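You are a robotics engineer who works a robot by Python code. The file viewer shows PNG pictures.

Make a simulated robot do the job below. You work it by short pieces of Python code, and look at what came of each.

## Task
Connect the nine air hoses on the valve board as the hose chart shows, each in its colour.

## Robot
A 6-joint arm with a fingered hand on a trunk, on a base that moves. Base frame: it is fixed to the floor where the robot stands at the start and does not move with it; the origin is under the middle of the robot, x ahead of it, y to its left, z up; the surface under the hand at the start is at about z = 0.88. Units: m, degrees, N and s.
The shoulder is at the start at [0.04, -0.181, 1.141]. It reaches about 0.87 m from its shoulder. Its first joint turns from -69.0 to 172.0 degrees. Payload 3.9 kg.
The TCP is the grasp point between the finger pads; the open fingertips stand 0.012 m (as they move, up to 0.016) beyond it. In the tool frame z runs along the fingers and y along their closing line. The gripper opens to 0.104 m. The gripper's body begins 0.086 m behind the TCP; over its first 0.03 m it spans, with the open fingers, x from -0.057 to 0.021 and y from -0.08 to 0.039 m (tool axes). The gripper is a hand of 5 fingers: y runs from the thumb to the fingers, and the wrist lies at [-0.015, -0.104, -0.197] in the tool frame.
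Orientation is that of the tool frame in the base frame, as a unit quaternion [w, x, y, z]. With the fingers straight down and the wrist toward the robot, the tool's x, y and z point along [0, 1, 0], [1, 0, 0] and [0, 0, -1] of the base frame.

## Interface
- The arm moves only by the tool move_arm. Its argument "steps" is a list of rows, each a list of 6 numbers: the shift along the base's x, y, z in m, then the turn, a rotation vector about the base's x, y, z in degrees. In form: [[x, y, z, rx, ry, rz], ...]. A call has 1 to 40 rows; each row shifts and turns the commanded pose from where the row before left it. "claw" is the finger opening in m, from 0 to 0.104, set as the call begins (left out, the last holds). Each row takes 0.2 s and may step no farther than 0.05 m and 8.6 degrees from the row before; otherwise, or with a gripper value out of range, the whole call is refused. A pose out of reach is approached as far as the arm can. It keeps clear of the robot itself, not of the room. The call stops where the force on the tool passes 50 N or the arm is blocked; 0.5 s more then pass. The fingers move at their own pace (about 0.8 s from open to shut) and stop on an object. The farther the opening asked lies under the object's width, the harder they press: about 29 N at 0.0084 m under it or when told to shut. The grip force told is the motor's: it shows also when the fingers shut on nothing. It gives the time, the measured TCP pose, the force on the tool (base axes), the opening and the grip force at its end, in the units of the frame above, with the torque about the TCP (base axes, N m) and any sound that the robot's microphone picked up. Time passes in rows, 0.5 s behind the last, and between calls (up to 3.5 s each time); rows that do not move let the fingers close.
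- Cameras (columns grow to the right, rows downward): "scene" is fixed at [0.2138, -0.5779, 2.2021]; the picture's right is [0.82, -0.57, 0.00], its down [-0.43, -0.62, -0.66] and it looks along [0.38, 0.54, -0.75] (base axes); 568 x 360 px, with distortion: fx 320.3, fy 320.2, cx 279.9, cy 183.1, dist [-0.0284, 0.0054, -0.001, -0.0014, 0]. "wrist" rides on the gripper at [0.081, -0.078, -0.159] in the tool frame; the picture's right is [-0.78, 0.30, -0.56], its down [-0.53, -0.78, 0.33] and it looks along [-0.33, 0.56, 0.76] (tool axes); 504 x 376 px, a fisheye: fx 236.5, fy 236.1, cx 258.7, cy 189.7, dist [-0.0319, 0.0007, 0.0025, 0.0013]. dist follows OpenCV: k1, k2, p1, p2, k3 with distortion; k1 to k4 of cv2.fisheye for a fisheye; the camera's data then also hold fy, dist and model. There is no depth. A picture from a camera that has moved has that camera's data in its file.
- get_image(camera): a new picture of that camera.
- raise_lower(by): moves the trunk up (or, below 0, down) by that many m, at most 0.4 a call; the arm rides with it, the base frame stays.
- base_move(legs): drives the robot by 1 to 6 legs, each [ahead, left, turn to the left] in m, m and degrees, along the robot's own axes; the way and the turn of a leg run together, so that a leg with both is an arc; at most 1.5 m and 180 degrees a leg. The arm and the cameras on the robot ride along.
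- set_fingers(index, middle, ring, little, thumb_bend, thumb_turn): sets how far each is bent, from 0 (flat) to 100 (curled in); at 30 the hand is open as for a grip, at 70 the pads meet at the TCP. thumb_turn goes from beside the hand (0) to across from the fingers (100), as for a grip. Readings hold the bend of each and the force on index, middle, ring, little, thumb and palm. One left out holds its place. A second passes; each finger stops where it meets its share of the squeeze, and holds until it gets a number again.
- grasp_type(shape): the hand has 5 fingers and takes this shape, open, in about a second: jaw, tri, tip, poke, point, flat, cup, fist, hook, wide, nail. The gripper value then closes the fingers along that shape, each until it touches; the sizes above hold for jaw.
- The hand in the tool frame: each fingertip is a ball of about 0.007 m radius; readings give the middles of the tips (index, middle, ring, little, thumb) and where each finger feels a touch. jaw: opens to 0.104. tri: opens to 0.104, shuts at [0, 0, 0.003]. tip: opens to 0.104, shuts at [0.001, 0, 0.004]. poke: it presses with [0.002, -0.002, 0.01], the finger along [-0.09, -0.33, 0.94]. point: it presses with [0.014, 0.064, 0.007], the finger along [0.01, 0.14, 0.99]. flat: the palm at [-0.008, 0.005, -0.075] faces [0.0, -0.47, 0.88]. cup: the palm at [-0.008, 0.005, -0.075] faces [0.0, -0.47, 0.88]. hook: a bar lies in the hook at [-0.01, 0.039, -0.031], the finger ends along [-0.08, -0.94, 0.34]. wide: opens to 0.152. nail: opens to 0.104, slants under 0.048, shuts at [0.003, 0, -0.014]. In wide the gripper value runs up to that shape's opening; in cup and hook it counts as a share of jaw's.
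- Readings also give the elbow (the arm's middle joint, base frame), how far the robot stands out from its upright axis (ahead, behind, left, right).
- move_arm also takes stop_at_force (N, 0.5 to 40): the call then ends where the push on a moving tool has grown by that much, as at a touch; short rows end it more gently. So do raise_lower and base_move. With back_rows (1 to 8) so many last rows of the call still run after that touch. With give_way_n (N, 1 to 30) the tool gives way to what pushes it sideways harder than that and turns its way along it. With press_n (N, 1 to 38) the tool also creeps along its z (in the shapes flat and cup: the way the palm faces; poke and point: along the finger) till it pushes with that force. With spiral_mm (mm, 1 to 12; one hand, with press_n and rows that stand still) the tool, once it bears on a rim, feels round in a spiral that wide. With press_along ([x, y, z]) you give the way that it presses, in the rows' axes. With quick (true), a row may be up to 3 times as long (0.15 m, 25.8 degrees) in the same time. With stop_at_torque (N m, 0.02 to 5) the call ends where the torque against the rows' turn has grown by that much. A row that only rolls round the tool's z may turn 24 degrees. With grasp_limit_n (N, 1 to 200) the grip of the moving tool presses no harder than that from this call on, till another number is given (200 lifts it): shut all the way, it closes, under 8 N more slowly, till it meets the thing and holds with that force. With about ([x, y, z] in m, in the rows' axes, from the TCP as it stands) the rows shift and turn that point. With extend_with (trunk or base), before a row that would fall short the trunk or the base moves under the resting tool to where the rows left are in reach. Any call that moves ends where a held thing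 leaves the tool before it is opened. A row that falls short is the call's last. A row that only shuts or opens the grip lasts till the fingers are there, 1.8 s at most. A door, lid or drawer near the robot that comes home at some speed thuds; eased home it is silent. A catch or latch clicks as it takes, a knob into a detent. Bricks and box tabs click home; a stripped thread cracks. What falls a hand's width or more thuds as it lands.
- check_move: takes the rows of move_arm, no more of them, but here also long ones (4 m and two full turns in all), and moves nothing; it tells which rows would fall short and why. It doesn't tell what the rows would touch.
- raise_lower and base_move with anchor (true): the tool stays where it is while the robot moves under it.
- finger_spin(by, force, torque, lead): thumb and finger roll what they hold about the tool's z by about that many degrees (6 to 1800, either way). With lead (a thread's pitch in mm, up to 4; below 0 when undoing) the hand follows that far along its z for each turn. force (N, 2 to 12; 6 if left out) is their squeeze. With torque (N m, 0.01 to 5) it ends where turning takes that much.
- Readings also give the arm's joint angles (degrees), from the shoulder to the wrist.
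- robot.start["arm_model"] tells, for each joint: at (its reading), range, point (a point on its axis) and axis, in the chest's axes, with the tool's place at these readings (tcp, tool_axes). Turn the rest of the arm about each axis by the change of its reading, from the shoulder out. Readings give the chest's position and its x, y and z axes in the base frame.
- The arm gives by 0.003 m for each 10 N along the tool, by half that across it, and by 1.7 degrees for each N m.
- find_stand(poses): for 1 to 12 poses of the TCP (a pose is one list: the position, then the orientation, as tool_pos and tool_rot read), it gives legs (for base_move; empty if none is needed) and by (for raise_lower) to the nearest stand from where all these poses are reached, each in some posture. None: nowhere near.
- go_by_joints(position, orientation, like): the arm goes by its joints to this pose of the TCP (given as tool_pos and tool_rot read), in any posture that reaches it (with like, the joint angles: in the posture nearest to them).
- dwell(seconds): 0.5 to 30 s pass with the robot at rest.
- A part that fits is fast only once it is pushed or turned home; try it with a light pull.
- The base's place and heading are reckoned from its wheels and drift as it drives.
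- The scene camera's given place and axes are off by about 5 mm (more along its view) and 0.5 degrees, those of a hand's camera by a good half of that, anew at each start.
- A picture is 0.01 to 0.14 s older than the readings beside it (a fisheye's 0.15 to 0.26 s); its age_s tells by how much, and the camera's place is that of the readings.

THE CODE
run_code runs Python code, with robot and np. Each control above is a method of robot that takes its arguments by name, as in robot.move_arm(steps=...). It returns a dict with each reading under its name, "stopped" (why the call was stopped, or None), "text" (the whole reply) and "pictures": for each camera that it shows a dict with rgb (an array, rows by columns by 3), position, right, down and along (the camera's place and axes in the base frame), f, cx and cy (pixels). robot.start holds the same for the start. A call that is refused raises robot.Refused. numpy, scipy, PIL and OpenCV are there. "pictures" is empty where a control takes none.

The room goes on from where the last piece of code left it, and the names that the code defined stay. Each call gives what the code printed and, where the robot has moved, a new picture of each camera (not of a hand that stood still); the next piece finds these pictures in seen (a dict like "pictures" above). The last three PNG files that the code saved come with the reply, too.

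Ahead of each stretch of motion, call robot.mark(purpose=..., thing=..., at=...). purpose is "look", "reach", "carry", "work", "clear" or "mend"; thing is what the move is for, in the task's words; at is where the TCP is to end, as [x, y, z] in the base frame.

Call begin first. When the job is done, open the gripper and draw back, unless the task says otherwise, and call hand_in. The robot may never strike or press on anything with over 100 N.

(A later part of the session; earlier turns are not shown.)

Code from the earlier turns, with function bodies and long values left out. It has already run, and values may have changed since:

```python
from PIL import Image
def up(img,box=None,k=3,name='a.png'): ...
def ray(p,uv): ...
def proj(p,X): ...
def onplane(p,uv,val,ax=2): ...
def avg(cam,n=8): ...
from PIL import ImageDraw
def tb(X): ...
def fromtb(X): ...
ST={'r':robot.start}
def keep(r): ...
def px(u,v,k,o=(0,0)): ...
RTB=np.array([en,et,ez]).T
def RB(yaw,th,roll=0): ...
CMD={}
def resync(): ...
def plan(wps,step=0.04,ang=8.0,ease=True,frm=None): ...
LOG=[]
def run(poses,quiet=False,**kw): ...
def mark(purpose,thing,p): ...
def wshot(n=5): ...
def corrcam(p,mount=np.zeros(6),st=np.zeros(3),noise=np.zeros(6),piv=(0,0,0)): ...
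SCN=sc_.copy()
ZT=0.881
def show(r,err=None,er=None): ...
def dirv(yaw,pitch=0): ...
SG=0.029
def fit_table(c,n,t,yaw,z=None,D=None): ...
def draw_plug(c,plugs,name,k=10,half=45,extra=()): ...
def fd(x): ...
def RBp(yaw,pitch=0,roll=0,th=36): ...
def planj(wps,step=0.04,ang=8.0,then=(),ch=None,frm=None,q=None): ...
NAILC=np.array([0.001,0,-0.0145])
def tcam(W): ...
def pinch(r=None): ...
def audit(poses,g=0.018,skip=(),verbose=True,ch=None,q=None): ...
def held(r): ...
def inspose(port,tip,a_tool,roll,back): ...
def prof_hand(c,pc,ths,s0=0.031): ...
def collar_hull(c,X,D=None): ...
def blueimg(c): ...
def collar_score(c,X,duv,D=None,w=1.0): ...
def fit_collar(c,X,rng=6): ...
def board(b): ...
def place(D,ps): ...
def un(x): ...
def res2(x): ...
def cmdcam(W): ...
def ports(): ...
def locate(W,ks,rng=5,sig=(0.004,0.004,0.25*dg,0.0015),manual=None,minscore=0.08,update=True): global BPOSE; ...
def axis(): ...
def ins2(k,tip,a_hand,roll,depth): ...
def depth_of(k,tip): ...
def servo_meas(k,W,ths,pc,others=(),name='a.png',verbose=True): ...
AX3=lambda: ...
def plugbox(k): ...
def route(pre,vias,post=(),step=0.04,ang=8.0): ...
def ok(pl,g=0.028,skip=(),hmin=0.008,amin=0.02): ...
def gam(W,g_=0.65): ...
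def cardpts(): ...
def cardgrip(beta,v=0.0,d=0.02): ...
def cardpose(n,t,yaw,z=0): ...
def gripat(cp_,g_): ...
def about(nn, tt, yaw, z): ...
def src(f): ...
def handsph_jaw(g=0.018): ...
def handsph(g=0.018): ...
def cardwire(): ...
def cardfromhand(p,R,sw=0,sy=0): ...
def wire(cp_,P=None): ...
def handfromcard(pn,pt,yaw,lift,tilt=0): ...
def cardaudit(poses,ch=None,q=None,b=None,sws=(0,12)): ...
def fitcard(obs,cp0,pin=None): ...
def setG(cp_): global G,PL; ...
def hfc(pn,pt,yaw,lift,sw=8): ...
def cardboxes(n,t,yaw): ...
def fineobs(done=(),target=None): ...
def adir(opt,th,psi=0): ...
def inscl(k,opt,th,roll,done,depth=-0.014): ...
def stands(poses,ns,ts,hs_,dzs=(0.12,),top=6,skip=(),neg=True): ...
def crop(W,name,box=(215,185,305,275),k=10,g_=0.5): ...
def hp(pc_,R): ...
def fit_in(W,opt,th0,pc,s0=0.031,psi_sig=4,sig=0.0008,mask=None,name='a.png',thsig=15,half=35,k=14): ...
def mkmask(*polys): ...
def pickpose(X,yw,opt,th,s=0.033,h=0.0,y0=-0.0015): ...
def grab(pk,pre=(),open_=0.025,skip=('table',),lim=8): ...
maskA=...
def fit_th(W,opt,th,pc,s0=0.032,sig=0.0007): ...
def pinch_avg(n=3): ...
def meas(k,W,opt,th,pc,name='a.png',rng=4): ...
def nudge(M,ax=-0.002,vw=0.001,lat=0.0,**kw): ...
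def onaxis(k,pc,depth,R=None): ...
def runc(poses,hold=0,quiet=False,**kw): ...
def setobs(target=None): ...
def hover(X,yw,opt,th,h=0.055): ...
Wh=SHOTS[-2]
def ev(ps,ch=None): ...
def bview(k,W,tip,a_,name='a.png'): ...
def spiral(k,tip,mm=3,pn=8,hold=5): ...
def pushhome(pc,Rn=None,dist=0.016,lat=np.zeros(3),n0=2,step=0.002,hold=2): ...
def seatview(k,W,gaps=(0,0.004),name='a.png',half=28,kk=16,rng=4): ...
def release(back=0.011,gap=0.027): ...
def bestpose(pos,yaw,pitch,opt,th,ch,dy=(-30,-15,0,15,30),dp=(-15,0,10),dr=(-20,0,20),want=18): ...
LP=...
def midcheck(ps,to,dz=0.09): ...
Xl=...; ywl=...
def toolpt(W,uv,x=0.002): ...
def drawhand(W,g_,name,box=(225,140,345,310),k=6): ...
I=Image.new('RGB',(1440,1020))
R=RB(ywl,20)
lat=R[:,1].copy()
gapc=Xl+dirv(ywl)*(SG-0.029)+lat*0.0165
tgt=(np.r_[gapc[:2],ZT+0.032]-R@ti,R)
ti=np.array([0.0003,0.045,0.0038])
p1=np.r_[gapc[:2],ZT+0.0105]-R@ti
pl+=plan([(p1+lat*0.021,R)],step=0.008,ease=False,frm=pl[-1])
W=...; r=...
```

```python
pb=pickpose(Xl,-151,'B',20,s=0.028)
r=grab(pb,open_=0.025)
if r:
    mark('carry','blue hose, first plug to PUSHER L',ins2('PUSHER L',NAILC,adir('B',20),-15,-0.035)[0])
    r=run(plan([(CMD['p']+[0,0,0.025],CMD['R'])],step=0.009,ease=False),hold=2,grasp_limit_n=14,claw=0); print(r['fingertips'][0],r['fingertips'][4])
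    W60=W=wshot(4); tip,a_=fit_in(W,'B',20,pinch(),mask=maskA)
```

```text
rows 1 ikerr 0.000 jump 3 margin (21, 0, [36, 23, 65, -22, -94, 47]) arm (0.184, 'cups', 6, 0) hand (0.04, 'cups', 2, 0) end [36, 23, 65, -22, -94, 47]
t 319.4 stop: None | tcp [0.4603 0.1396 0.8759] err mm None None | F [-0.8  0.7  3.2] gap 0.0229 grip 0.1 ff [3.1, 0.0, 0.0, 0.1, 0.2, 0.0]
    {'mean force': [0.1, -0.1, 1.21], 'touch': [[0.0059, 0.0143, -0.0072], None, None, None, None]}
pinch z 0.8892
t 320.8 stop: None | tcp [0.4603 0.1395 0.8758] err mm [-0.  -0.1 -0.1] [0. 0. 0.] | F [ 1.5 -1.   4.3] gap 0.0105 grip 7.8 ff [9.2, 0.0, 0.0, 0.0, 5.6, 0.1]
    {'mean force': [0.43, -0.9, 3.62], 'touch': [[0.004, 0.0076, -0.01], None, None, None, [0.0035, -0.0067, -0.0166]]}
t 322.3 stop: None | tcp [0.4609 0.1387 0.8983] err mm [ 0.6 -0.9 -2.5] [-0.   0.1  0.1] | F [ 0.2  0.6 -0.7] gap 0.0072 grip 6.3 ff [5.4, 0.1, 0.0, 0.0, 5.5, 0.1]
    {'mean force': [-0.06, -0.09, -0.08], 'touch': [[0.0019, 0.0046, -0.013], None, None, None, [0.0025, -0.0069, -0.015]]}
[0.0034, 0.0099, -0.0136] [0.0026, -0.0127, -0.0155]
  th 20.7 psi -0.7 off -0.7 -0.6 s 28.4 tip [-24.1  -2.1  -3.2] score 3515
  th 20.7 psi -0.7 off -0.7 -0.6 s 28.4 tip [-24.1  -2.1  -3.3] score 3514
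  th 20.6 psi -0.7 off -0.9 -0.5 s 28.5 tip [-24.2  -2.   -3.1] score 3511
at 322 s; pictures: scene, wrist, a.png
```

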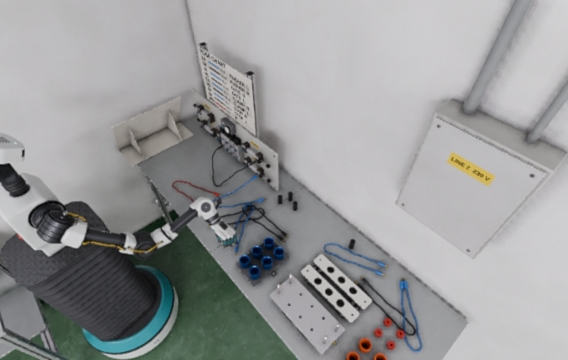

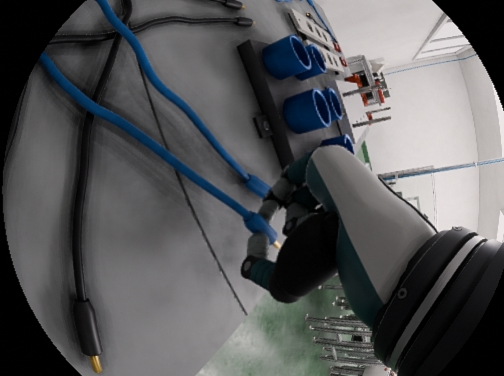

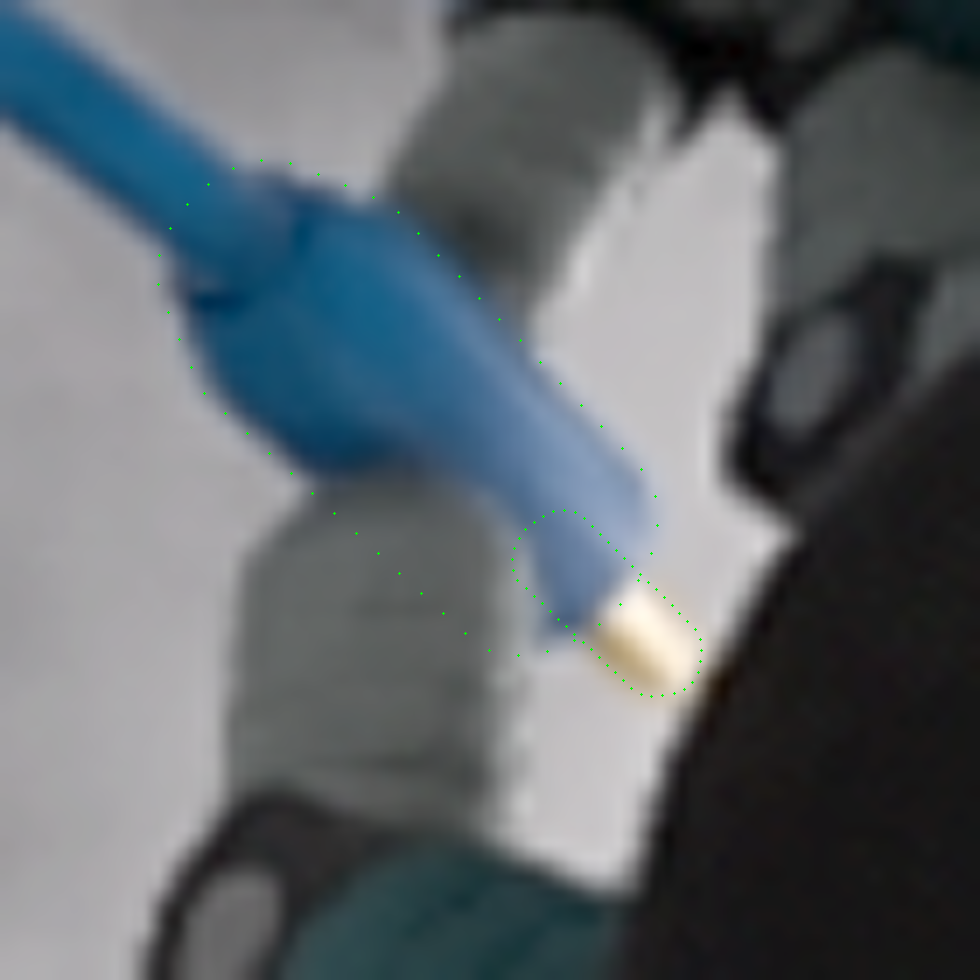

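```python
tipB,aB=tip,a_; PC=np.array([0.003,-0.0015,-0.0138])
wp=[hp(p,RBp(y,pi,0,20)) for p,y,pi in LP]
pl=planj(wp[:3],step=0.03,ang=7)
if ok(pl,0.014,skip=('table',)):
    r=run(pl,hold=2)
    S=avg('scene',4); up(gam(S)['rgb'],box=(170,140,320,270),k=7,name='a.png'); W=wshot(3); up(gam(W)['rgb'],k=2,name='b.png')
```

```text
rows 15 ikerr 0.000 jump 7 margin (17, 3, [51, 17, 46, -43, -98, 31]) arm (0.17, 'hose PUSHER R', 7, 6) hand (0.043, 'cups', 2, 0) end [61, 8, 57, -60, -69, -25]
t 325.8 stop: None | tcp [0.6012 0.2057 1.1801] err mm [ 0.9 -0.1  0.8] [-0.1  0.1 -0.1] | F [ 0.6 -0.3 -2.1] gap 0.0071 grip 13.8 ff [13.2, 0.0, 0.1, 0.0, 13.2, 0.0]
    {'mean force': [-0.18, -0.25, -1.08], 'touch': [[0.0023, 0.0054, -0.0137], None, None, None, [0.0022, -0.0082, -0.0152]]}
at 327 s; pictures: scene, wrist, a.png, b.png
```

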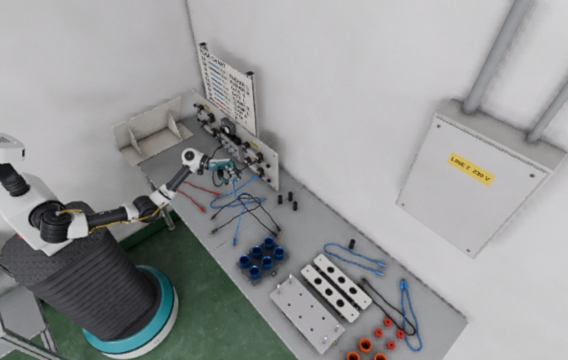

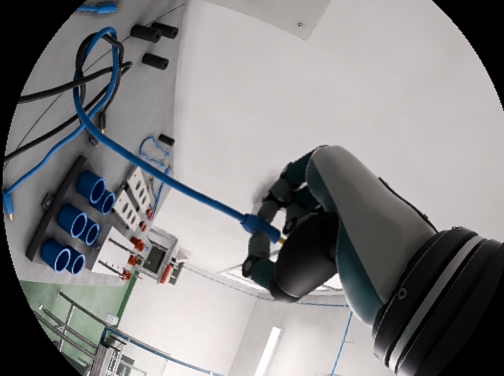

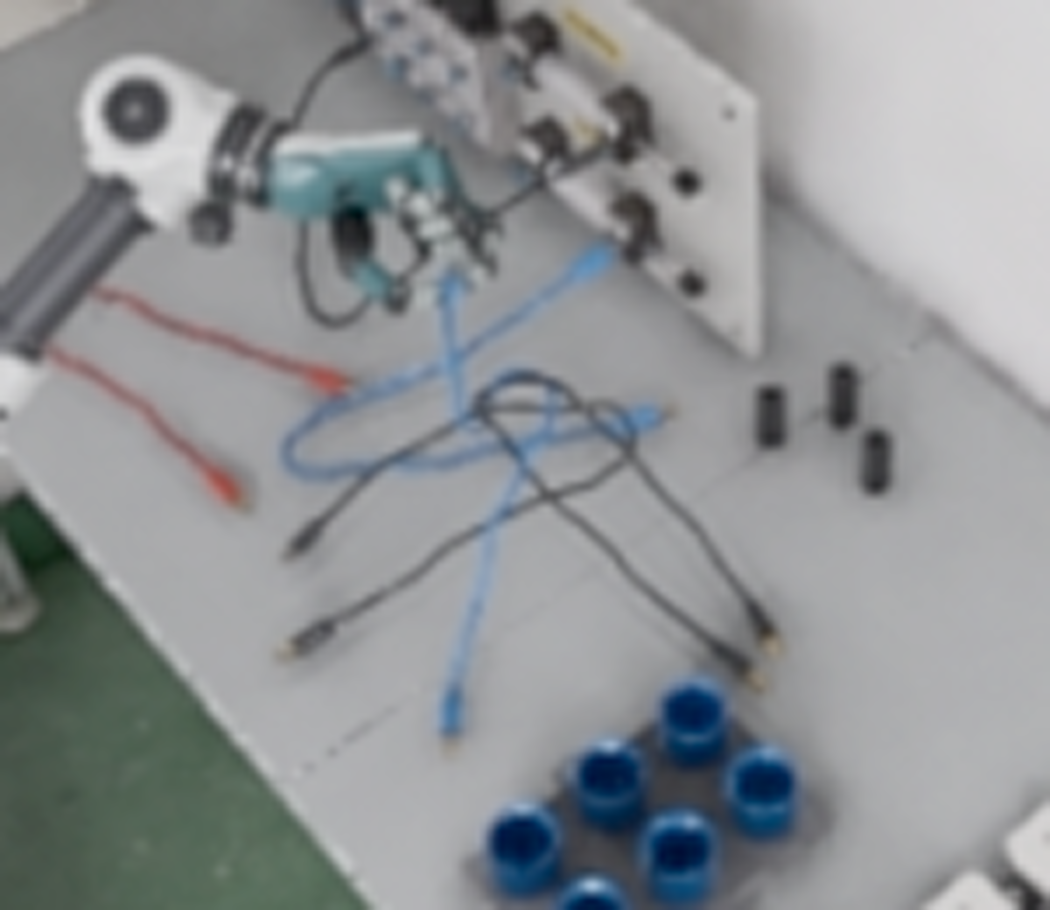

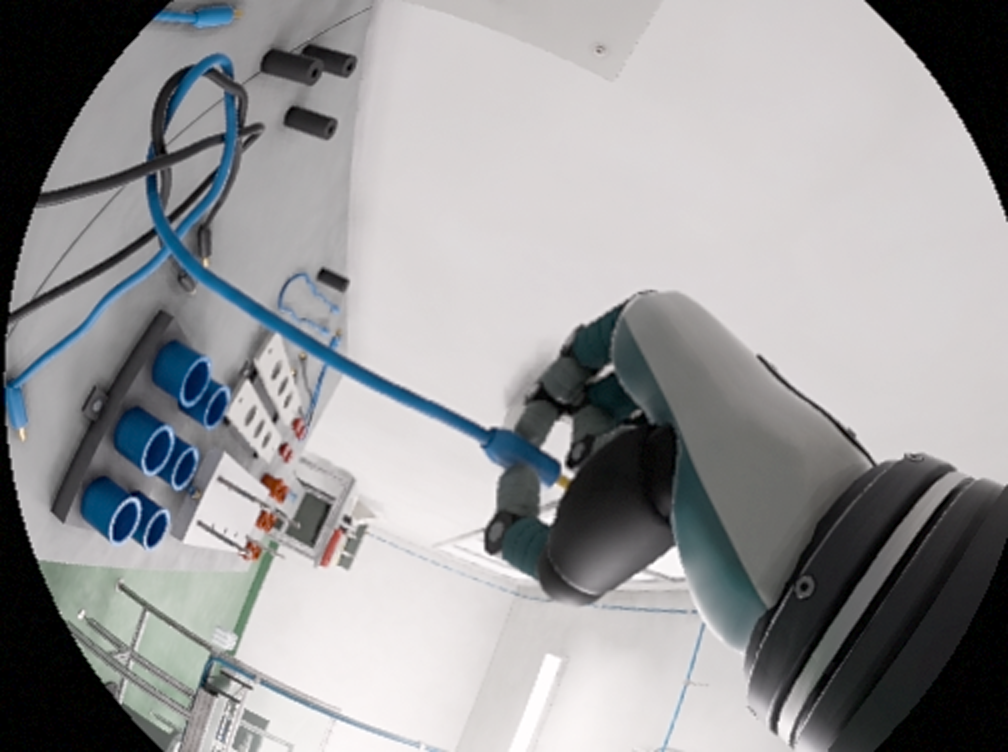

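```python
wp=[hp([0.635,0.25,1.25],RBp(-80,62,0,20)),hp([0.655,0.27,1.32],RBp(-62,66,0,20))]
pl=planj(wp,step=0.025,ang=6)
if ok(pl,0.014,skip=('table',)):
    r=run(pl,hold=3)
    S=avg('scene',2); up(gam(S)['rgb'],box=(170,110,320,270),k=6,name='a.png'); W=wshot(2); up(gam(W)['rgb'],k=2,name='b.png')
```

```text
rows 8 ikerr 0.000 jump 7 margin (29, 5, [67, 7, 66, -42, -56, -54]) arm (0.235, 'hose PUSHER R', 7, 0) hand (0.183, 'hose PUSHER R', 3, 0) end [68, 8, 70, -31, -55, -63]
t 328.8 stop: None | tcp [0.6638 0.2578 1.3205] err mm [ 0.9 -0.5 -1.5] [-0.1  0.3 -0.2] | F [-1.4 -1.1 -1. ] gap 0.0071 grip 14.4 ff [13.3, 0.1, 0.0, 0.0, 13.0, 0.0]
    {'mean force': [0.12, 0.0, -1.06], 'touch': [[0.0028, 0.005, -0.014], None, None, None, [0.0018, -0.0084, -0.0153]]}
at 331 s; pictures: scene, wrist, a.png, b.png
```

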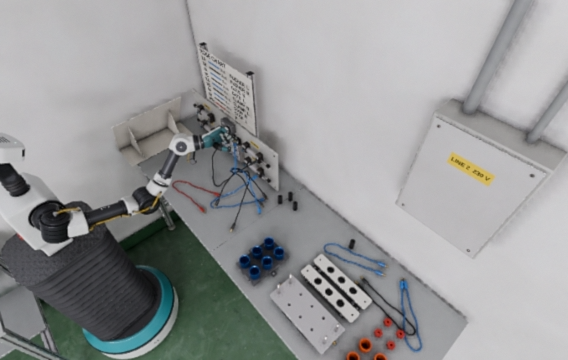

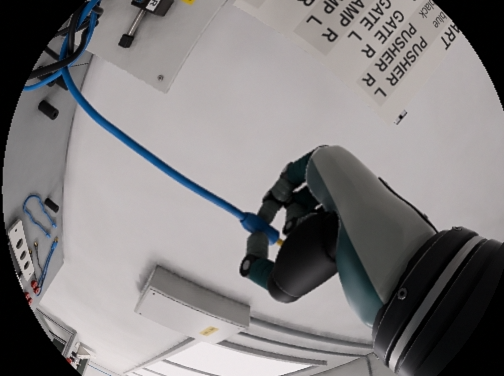

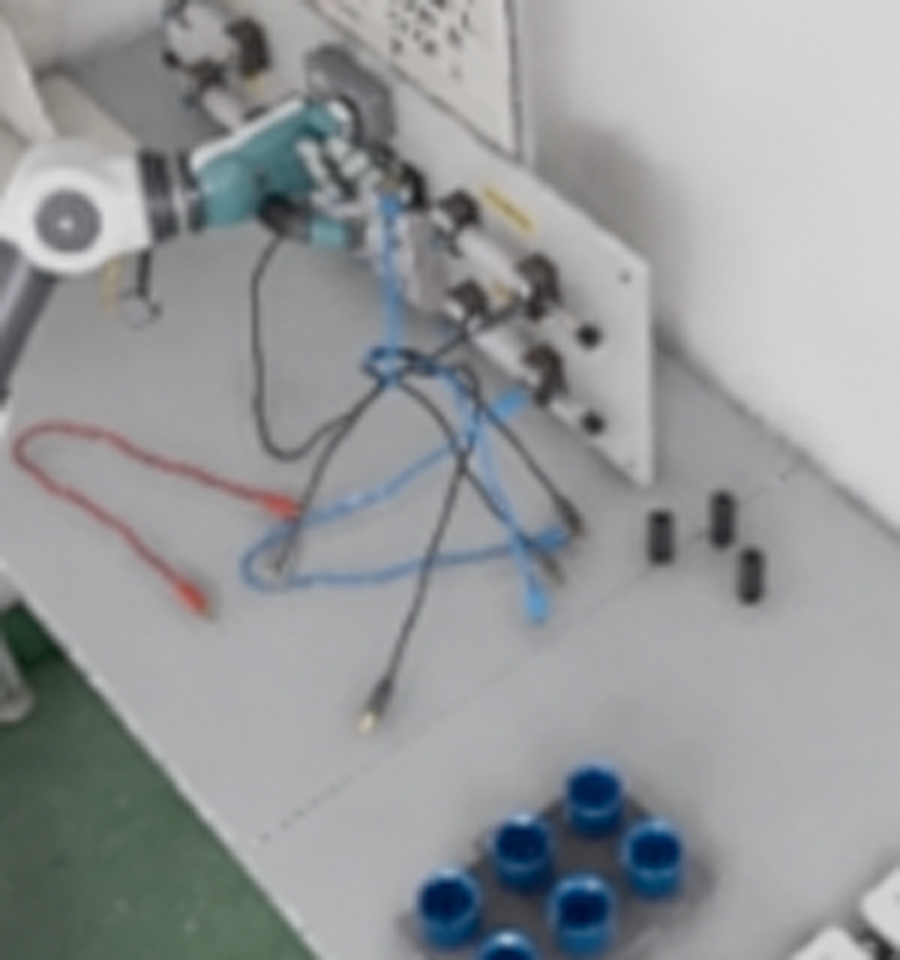

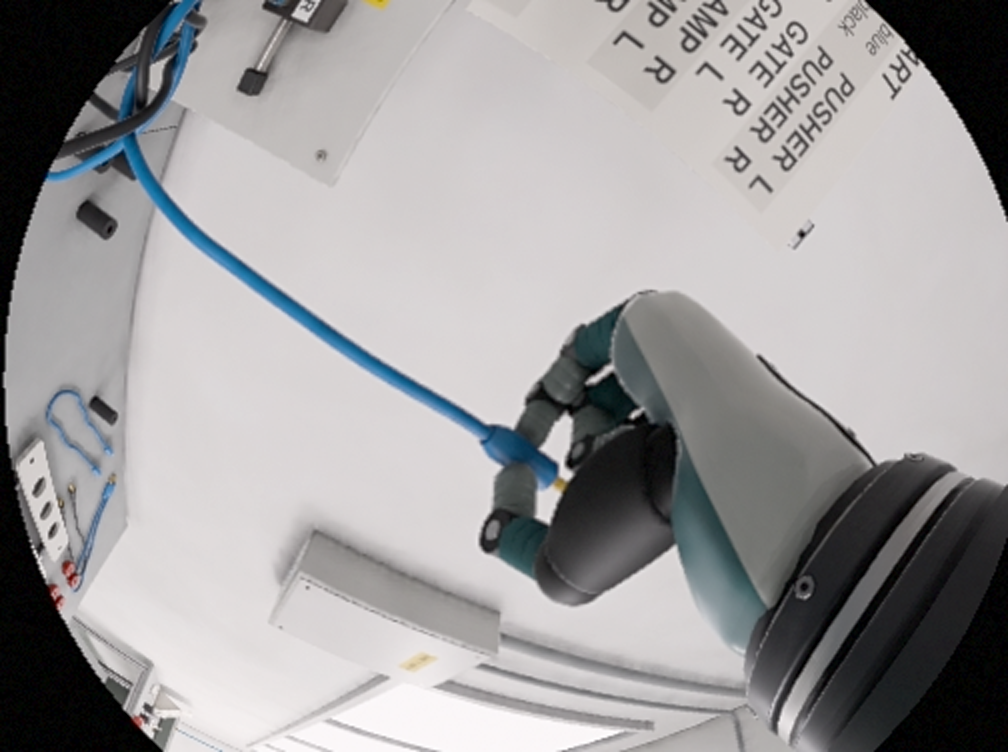

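```python
S=avg('scene',10); up(gam(S)['rgb'],box=(205,150,280,240),k=12,name='a.png'); W=wshot(6); crop(W,'b.png',box=(10,0,130,120),k=8,g_=0.55)
```

```text
at 331 s; pictures: a.png, b.png
```

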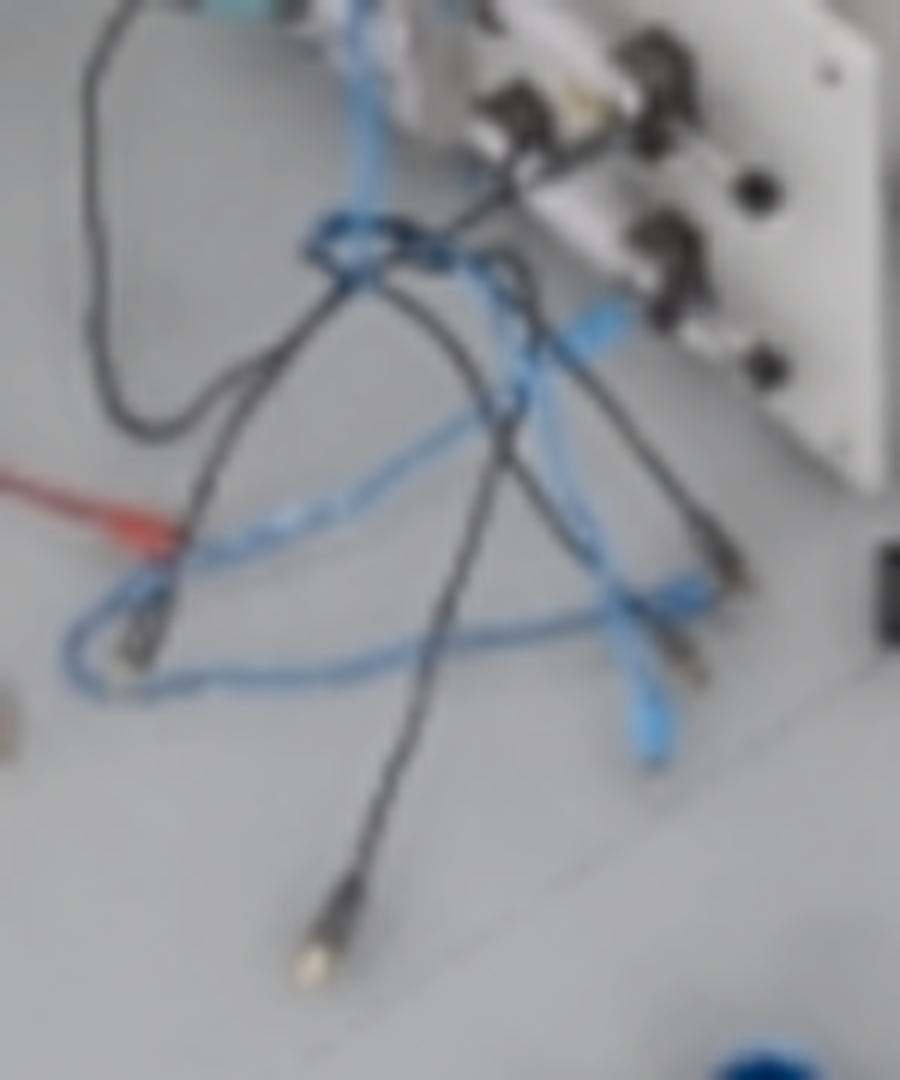

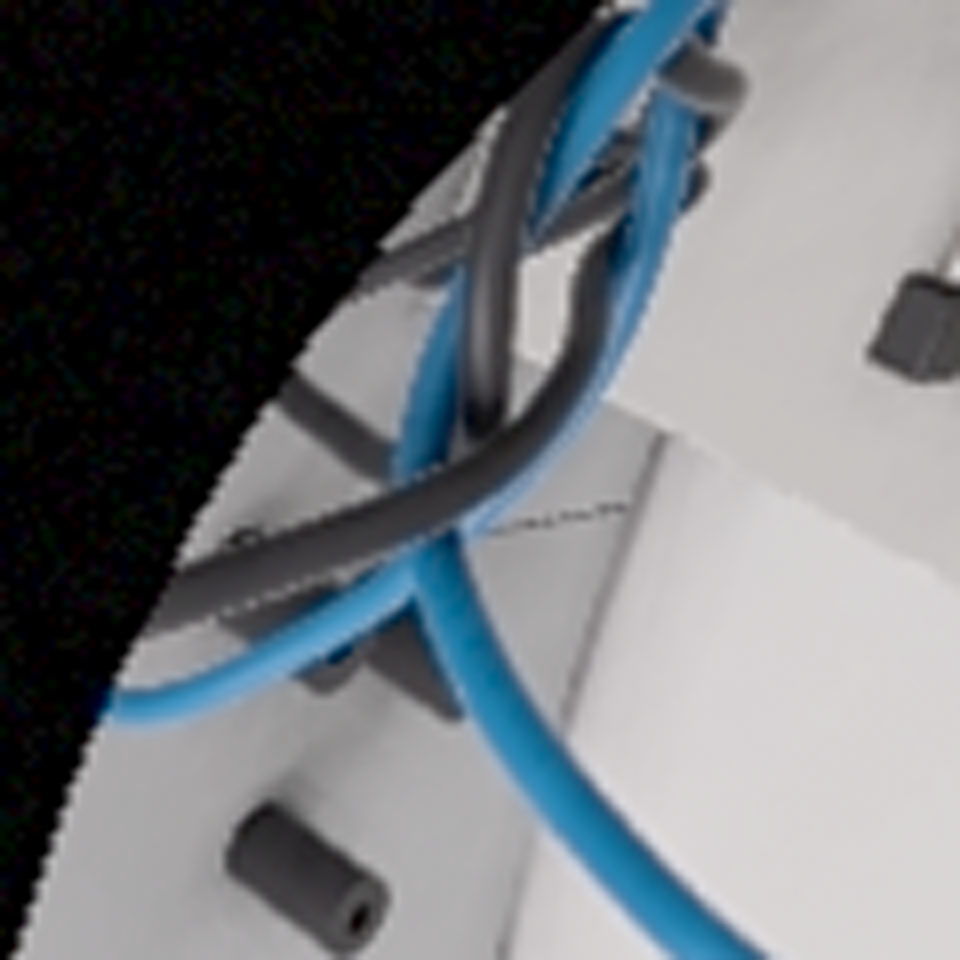

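```python
mark('work','shake the black hoses off the blue hose',[0.62,0.23,1.34])
lo=hp([0.615,0.235,1.335],RBp(-62,70,0,20))
pl=plan([lo],step=0.02,ang=5)
hi=(lo[0]+[0,0,0.10],lo[1])
print(ok(pl+plan([hi],frm=lo),0.014))
r=run(pl,quiet=True)
def shake(d,n=3):
    d=[float(x) for x in fromtb(d)]; z=[0.]*6
    rows=([d+[0,0,0],z,[-x for x in d]+[0,0,0],z])*n+[z,z]
    r=keep(robot.move_arm(steps=rows,quick=True)); LOG.append(r); show(r); return r
r=shake([0,0,0.10],3)
S=avg('scene',1); up(gam(S)['rgb'],box=(170,110,320,270),k=6,name='a.png'); W=wshot(1); up(gam(W)['rgb'],k=2,name='b.png')
```

```text
rows 8 ikerr 0.000 jump 5 margin (31, 0, [67, 9, 72, -30, -56, -65]) arm (0.202, 'table', 2, 3) hand (0.21, 'chart', 2, 0) end [79, 11, 72, -24, -63, -75]
True
t 336.2 stop: None | tcp [0.6234 0.2226 1.3343] err mm None None | F [ 0.7  0.6 -1. ] gap 0.0068 grip 14.0 ff [13.0, 0.0, 0.0, 0.0, 12.7, 0.1]
    {'mean force': [-0.22, -0.2, -1.05], 'touch': [[0.003, 0.0051, -0.0134], None, None, None, [0.0018, -0.0064, -0.0153]]}
at 338 s; pictures: scene, wrist, a.png, b.png
```

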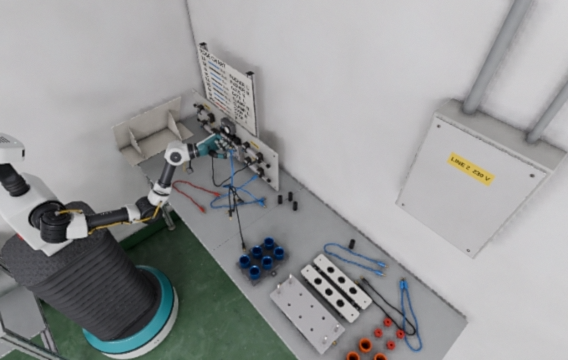

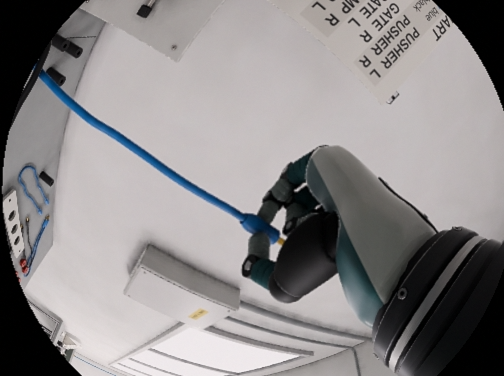

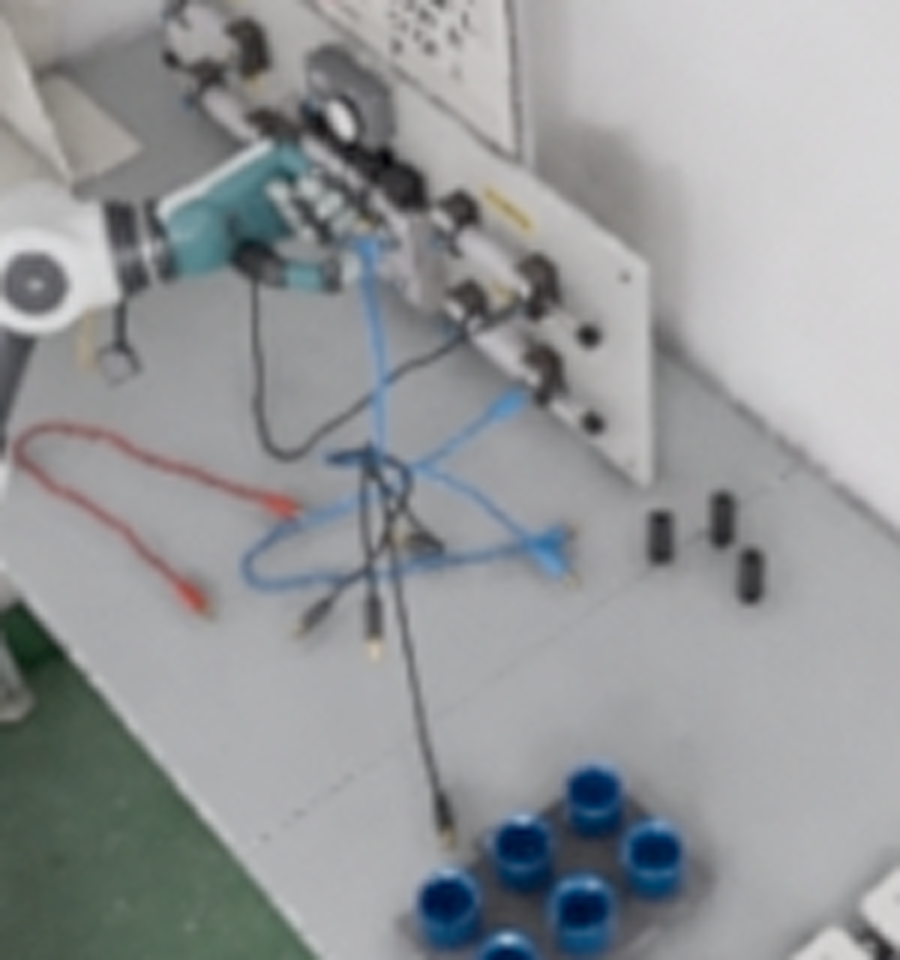

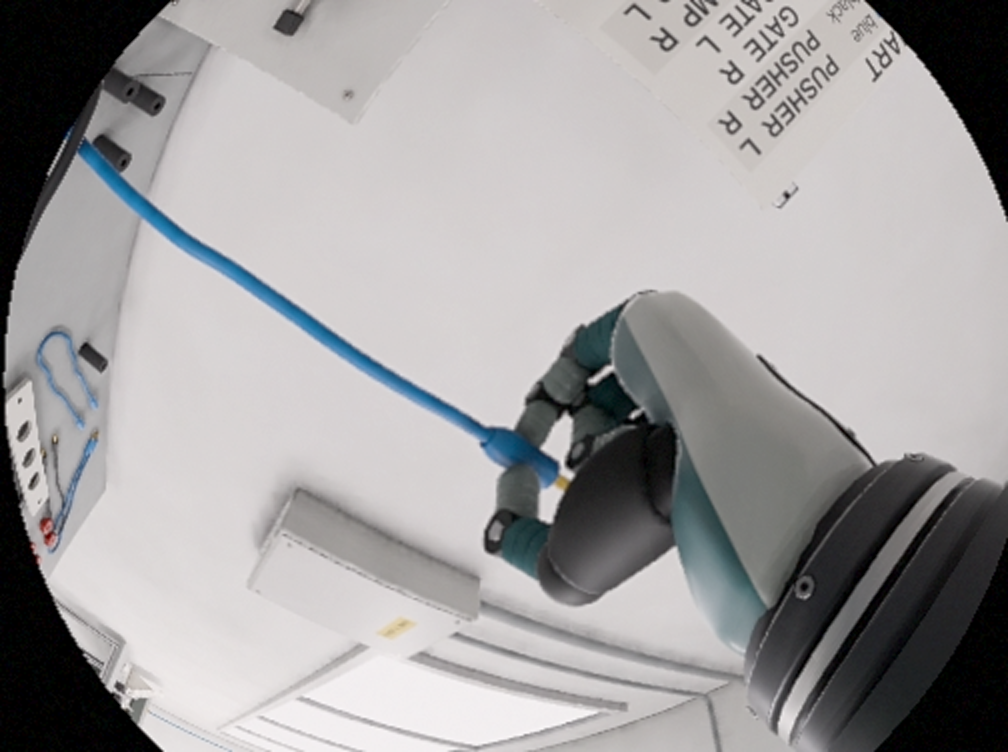

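```python
S=avg('scene',8); up(gam(S)['rgb'],box=(200,160,285,265),k=10,name='a.png')
```

```text
at 338 s; pictures: a.png
```

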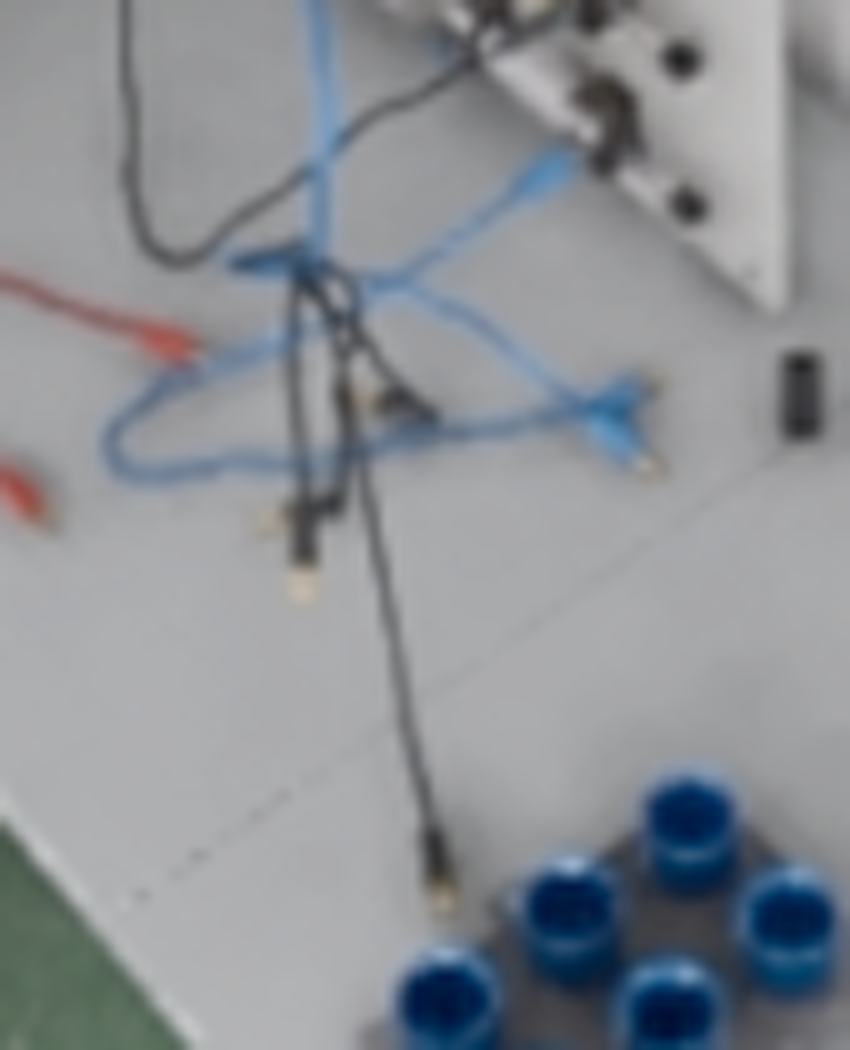

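```python
r=keep(robot.raise_lower(by=0.09)); resync(); show(r)
print(ok(plan([(CMD['p']+[0,0,0.11],CMD['R'])]),0.014))
r=shake([0,0,0.11],4)
S=avg('scene',1); up(gam(S)['rgb'],box=(170,100,320,270),k=6,name='a.png')
```

```text
t 339.9 stop: None | tcp [0.6248 0.2248 1.4262] err mm None None | F [ 0.3  0.4 -1. ] gap 0.0068 grip 14.2 ff [13.0, 0.1, 0.1, 0.0, 12.6, 0.1]
    {'touch': [[0.0027, 0.0053, -0.0141], None, None, None, [0.0015, -0.0068, -0.0152]]}
rows 4 ikerr 0.000 jump 5 margin (33, 3, [80, 11, 67, -26, -61, -75]) arm (0.305, 'table', 2, 0) hand (0.249, 'chart', 2, 0) end [80, 11, 67, -26, -61, -75]
True
t 344.9 stop: None | tcp [0.6208 0.2271 1.425 ] err mm None None | F [ 0.6 -0.1 -0.6] gap 0.0068 grip 14.4 ff [12.7, 0.0, 0.0, 0.1, 12.7, 0.1]
    {'mean force': [-0.17, 0.22, -1.51], 'touch': [[0.0043, 0.0061, -0.0136], None, None, None, [0.0029, -0.0068, -0.015]], 'heard': 'thud'}
at 346 s; pictures: scene, wrist, a.png
```

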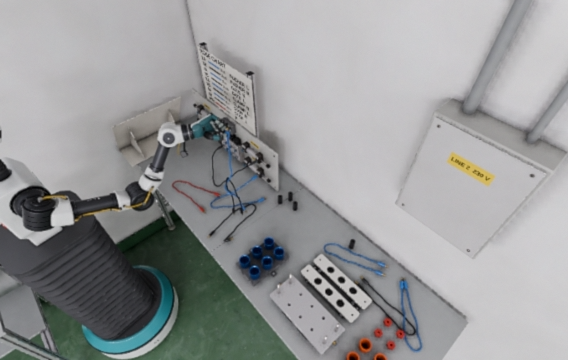

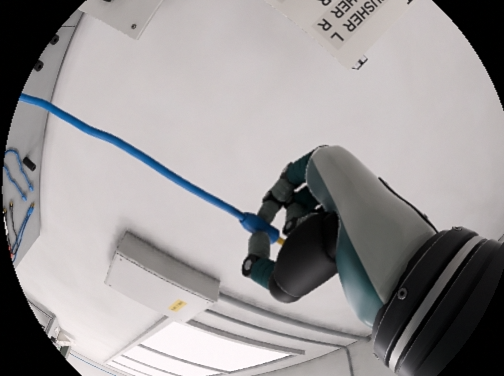

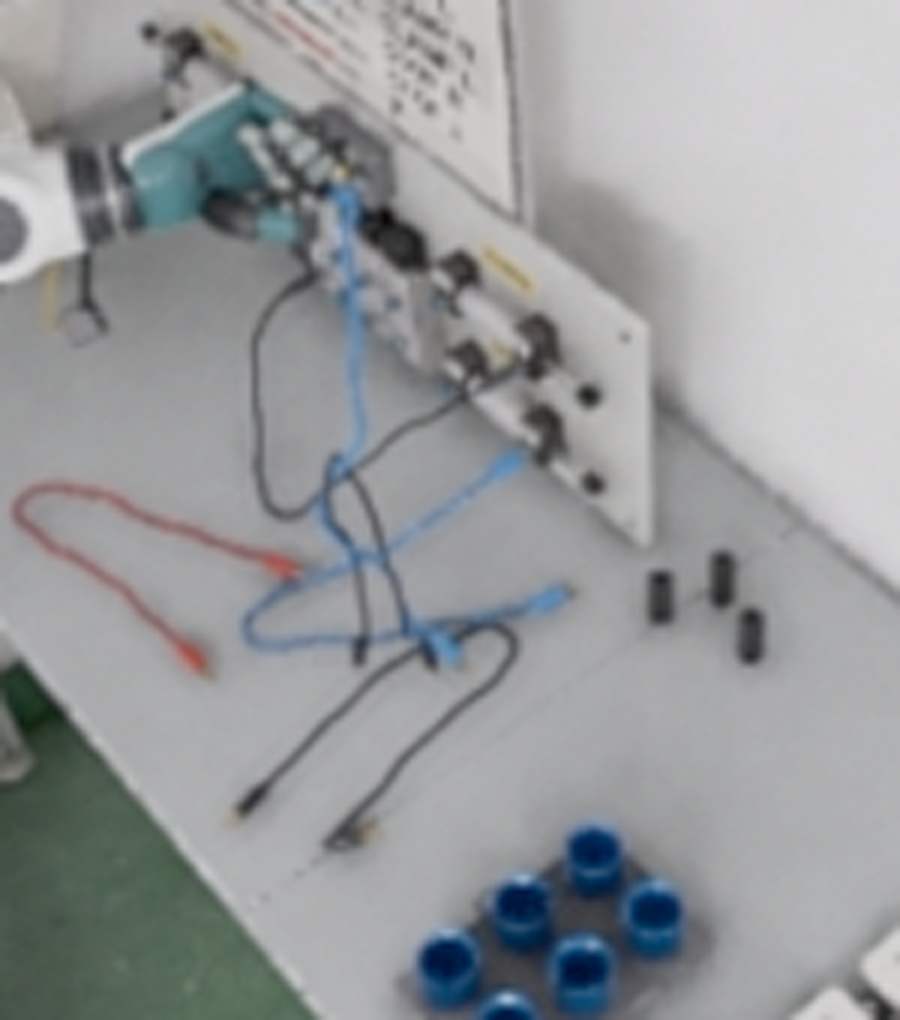

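```python
S=avg('scene',8); up(gam(S)['rgb'],box=(195,155,280,260),k=10,name='a.png'); cs=corrcam(S,SCN)
for uv in ((335,460),(360,655),(432,660),(450,655)):
    uv=px(*uv,6,(170,100)); print([tb(onplane(cs,uv,z))[0].round(3).tolist() for z in (0.89,0.95,1.0,1.1,1.15)])
```

```text
[[0.708, 0.513, 0.89], [0.683, 0.462, 0.95], [0.661, 0.42, 1.0], [0.618, 0.336, 1.1], [0.597, 0.293, 1.15]]
[[0.595, 0.313, 0.89], [0.575, 0.271, 0.95], [0.558, 0.236, 1.0], [0.523, 0.167, 1.1], [0.506, 0.132, 1.15]]
[[0.638, 0.268, 0.89], [0.616, 0.228, 0.95], [0.597, 0.196, 1.0], [0.56, 0.13, 1.1], [0.541, 0.097, 1.15]]
[[0.653, 0.262, 0.89], [0.63, 0.223, 0.95], [0.61, 0.19, 1.0], [0.572, 0.125, 1.1], [0.553, 0.092, 1.15]]
at 349 s; pictures: a.png
```

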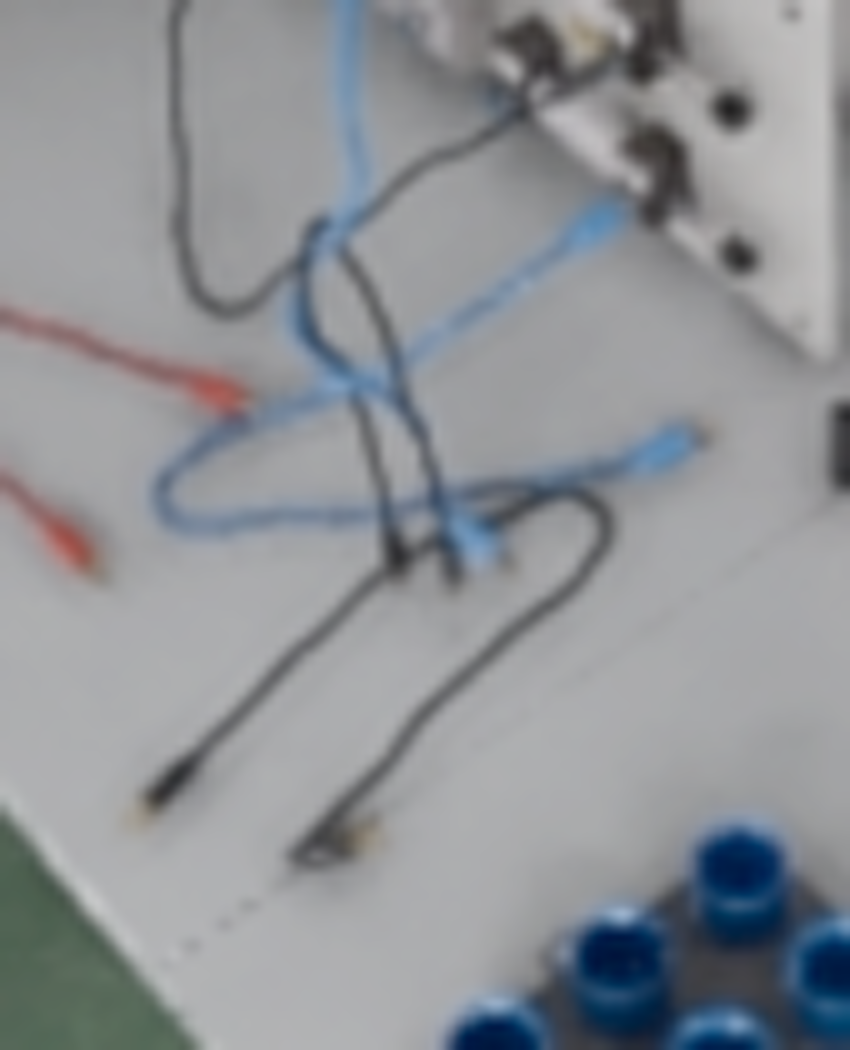

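```python
r=shake([0,0,0.11],3)
S=avg('scene',1); up(gam(S)['rgb'],box=(170,100,320,270),k=6,name='a.png')
```

```text
t 352.1 stop: None | tcp [0.6234 0.2219 1.4254] err mm None None | F [ 1.9  0.6 -1.2] gap 0.0056 grip 6.3 ff [6.3, 0.0, 0.0, 0.0, 6.3, 0.0]
    {'mean force': [-0.17, 0.08, -0.69], 'touch': [[0.0037, 0.0062, -0.0133], None, None, None, [0.0025, -0.007, -0.0141]], 'heard': 'thud'}
at 353 s; pictures: scene, wrist, a.png
```

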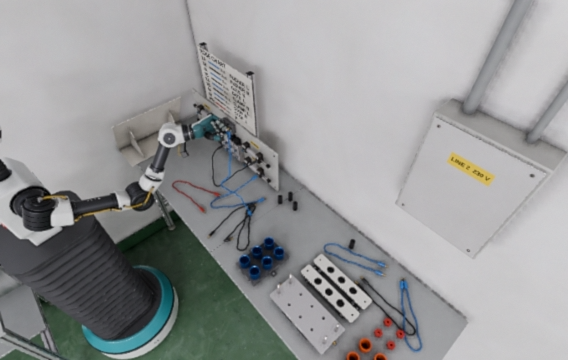

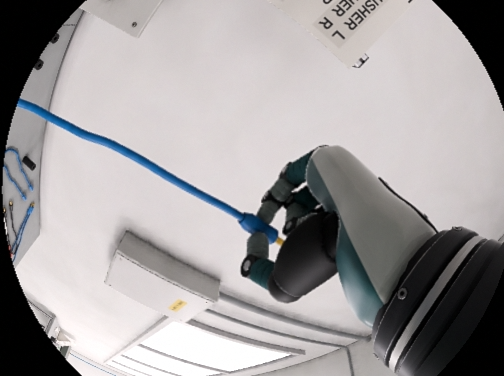

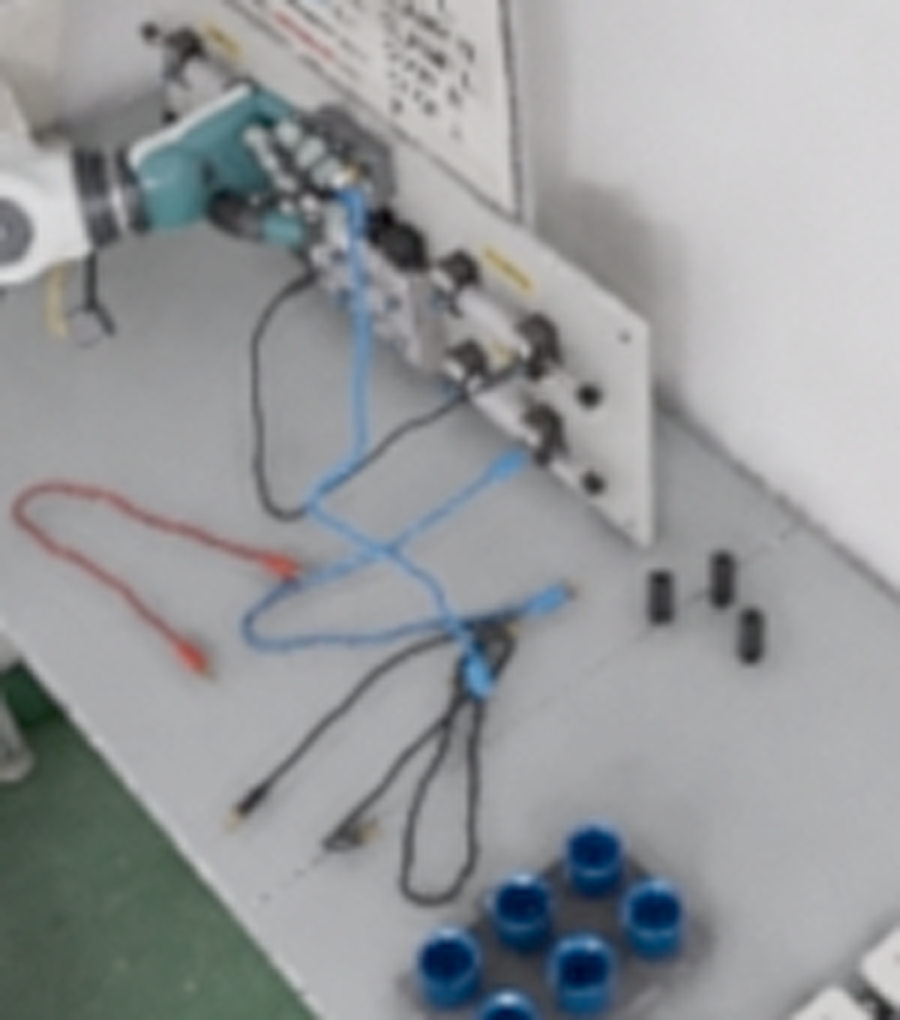

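```python
W=wshot(4); tipB,aB=fit_in(W,'B',12,pinch_avg(3),mask=maskA,s0=0.029)
setobs('PUSHER L')
e0=ins2('PUSHER L',NAILC,adir('B',16),-15,-0.028); e1=ins2('PUSHER L',NAILC,adir('B',32),-15,-0.008)
pa=pickpose([0.72,0.58,0.888],20,'A',19); a1=ins2('1A',NAILC,adir('A',20),40,-0.015)
res=stands([e0,e1,pa,a1],(0.04,0.085),(0.66,0.73,0.8),(15,25,35),dzs=(0.09,0.18),top=8)
print(ST['r']['trunk travel left (down, up)'])
```

```text
th 10.9 psi 4.2 off -1.1 -1.5 s 27.7 tip [-24.    0.   -7.8] score 4343
  th 11.3 psi 4.1 off -0.5 -1.8 s 27.3 tip [-23.6  -0.3  -8.2] score 4341
  th 11.8 psi 4.9 off -1.2 -1.7 s 28.2 tip [-24.3   0.3  -7.2] score 4303
(23, [23, 37, 24, 24], (0.04, 0.66, 35, 0.18))
(21, [21, 39, 31, 27], (0.04, 0.73, 35, 0.18))
(21, [23, 42, 21, 21], (0.085, 0.66, 35, 0.18))
(21, [21, 33, 26, 23], (0.085, 0.8, 25, 0.18))
(21, [27, 50, 32, 21], (0.085, 0.8, 35, 0.18))
(19, [19, 32, 19, 24], (0.085, 0.73, 25, 0.18))
(19, [27, 49, 26, 19], (0.085, 0.73, 35, 0.18))
(14, [14, 23, 25, 17], (0.04, 0.73, 25, 0.09))
[-0.43, 0.027]
at 353 s; pictures: a.png
```

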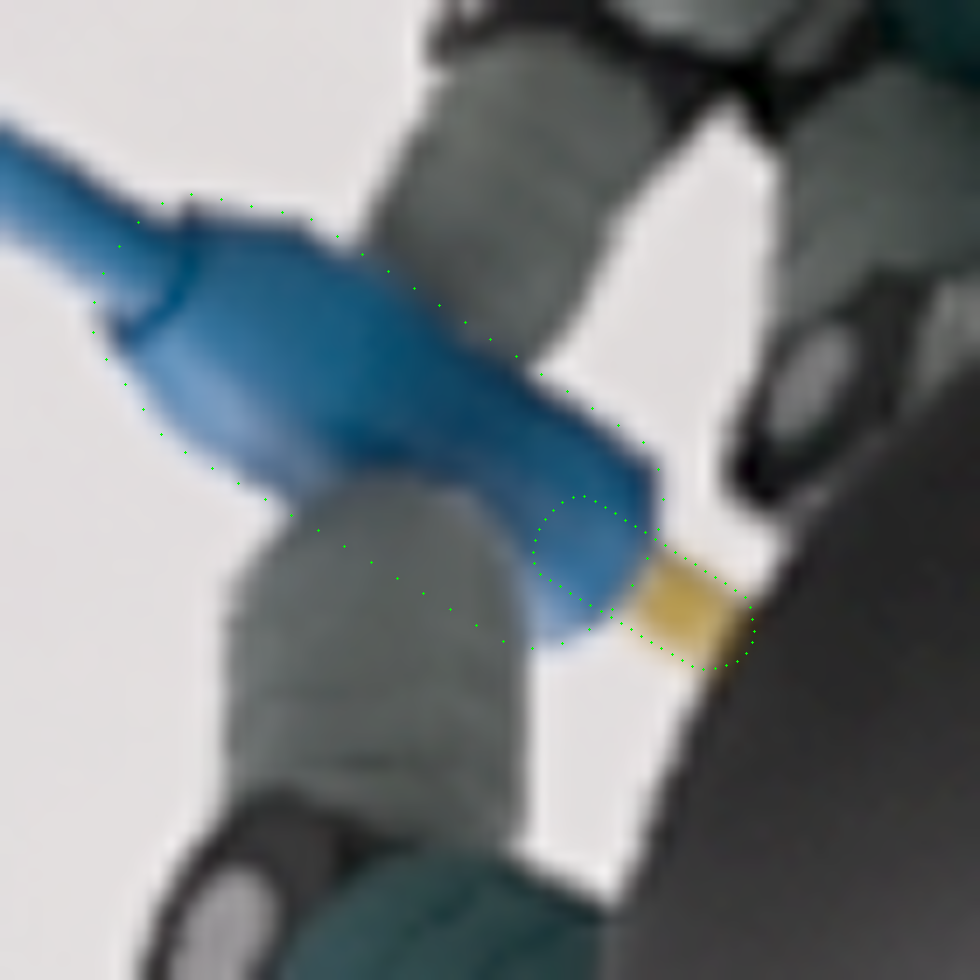

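```python
STI=(0.06,0.72,33.)
for pos in ([0.66,0.56,1.50],[0.66,0.50,1.50],[0.62,0.58,1.50]):
    for yw_,pi in ((-10,60),(-30,62),(-45,65)): print(pos,yw_,midcheck(hp(pos,RBp(yw_,pi,0,20)),STI,0.18))
```

```text
[0.66, 0.56, 1.5] -10 [15, 28, 23, -99]
[0.66, 0.56, 1.5] -30 [7, 17, 23, 10]
[0.66, 0.56, 1.5] -45 [3, 11, 23, 14]
[0.66, 0.5, 1.5] -10 [22, 32, 29, -99]
[0.66, 0.5, 1.5] -30 [13, 26, 22, -99]
[0.66, 0.5, 1.5] -45 [8, 19, 28, 12]
[0.62, 0.58, 1.5] -10 [10, 23, 15, -99]
[0.62, 0.58, 1.5] -30 [2, 11, 17, 0]
[0.62, 0.58, 1.5] -45 [-1, 6, 17, 10]
at 353 s; pictures: none, as the robot has not moved
```

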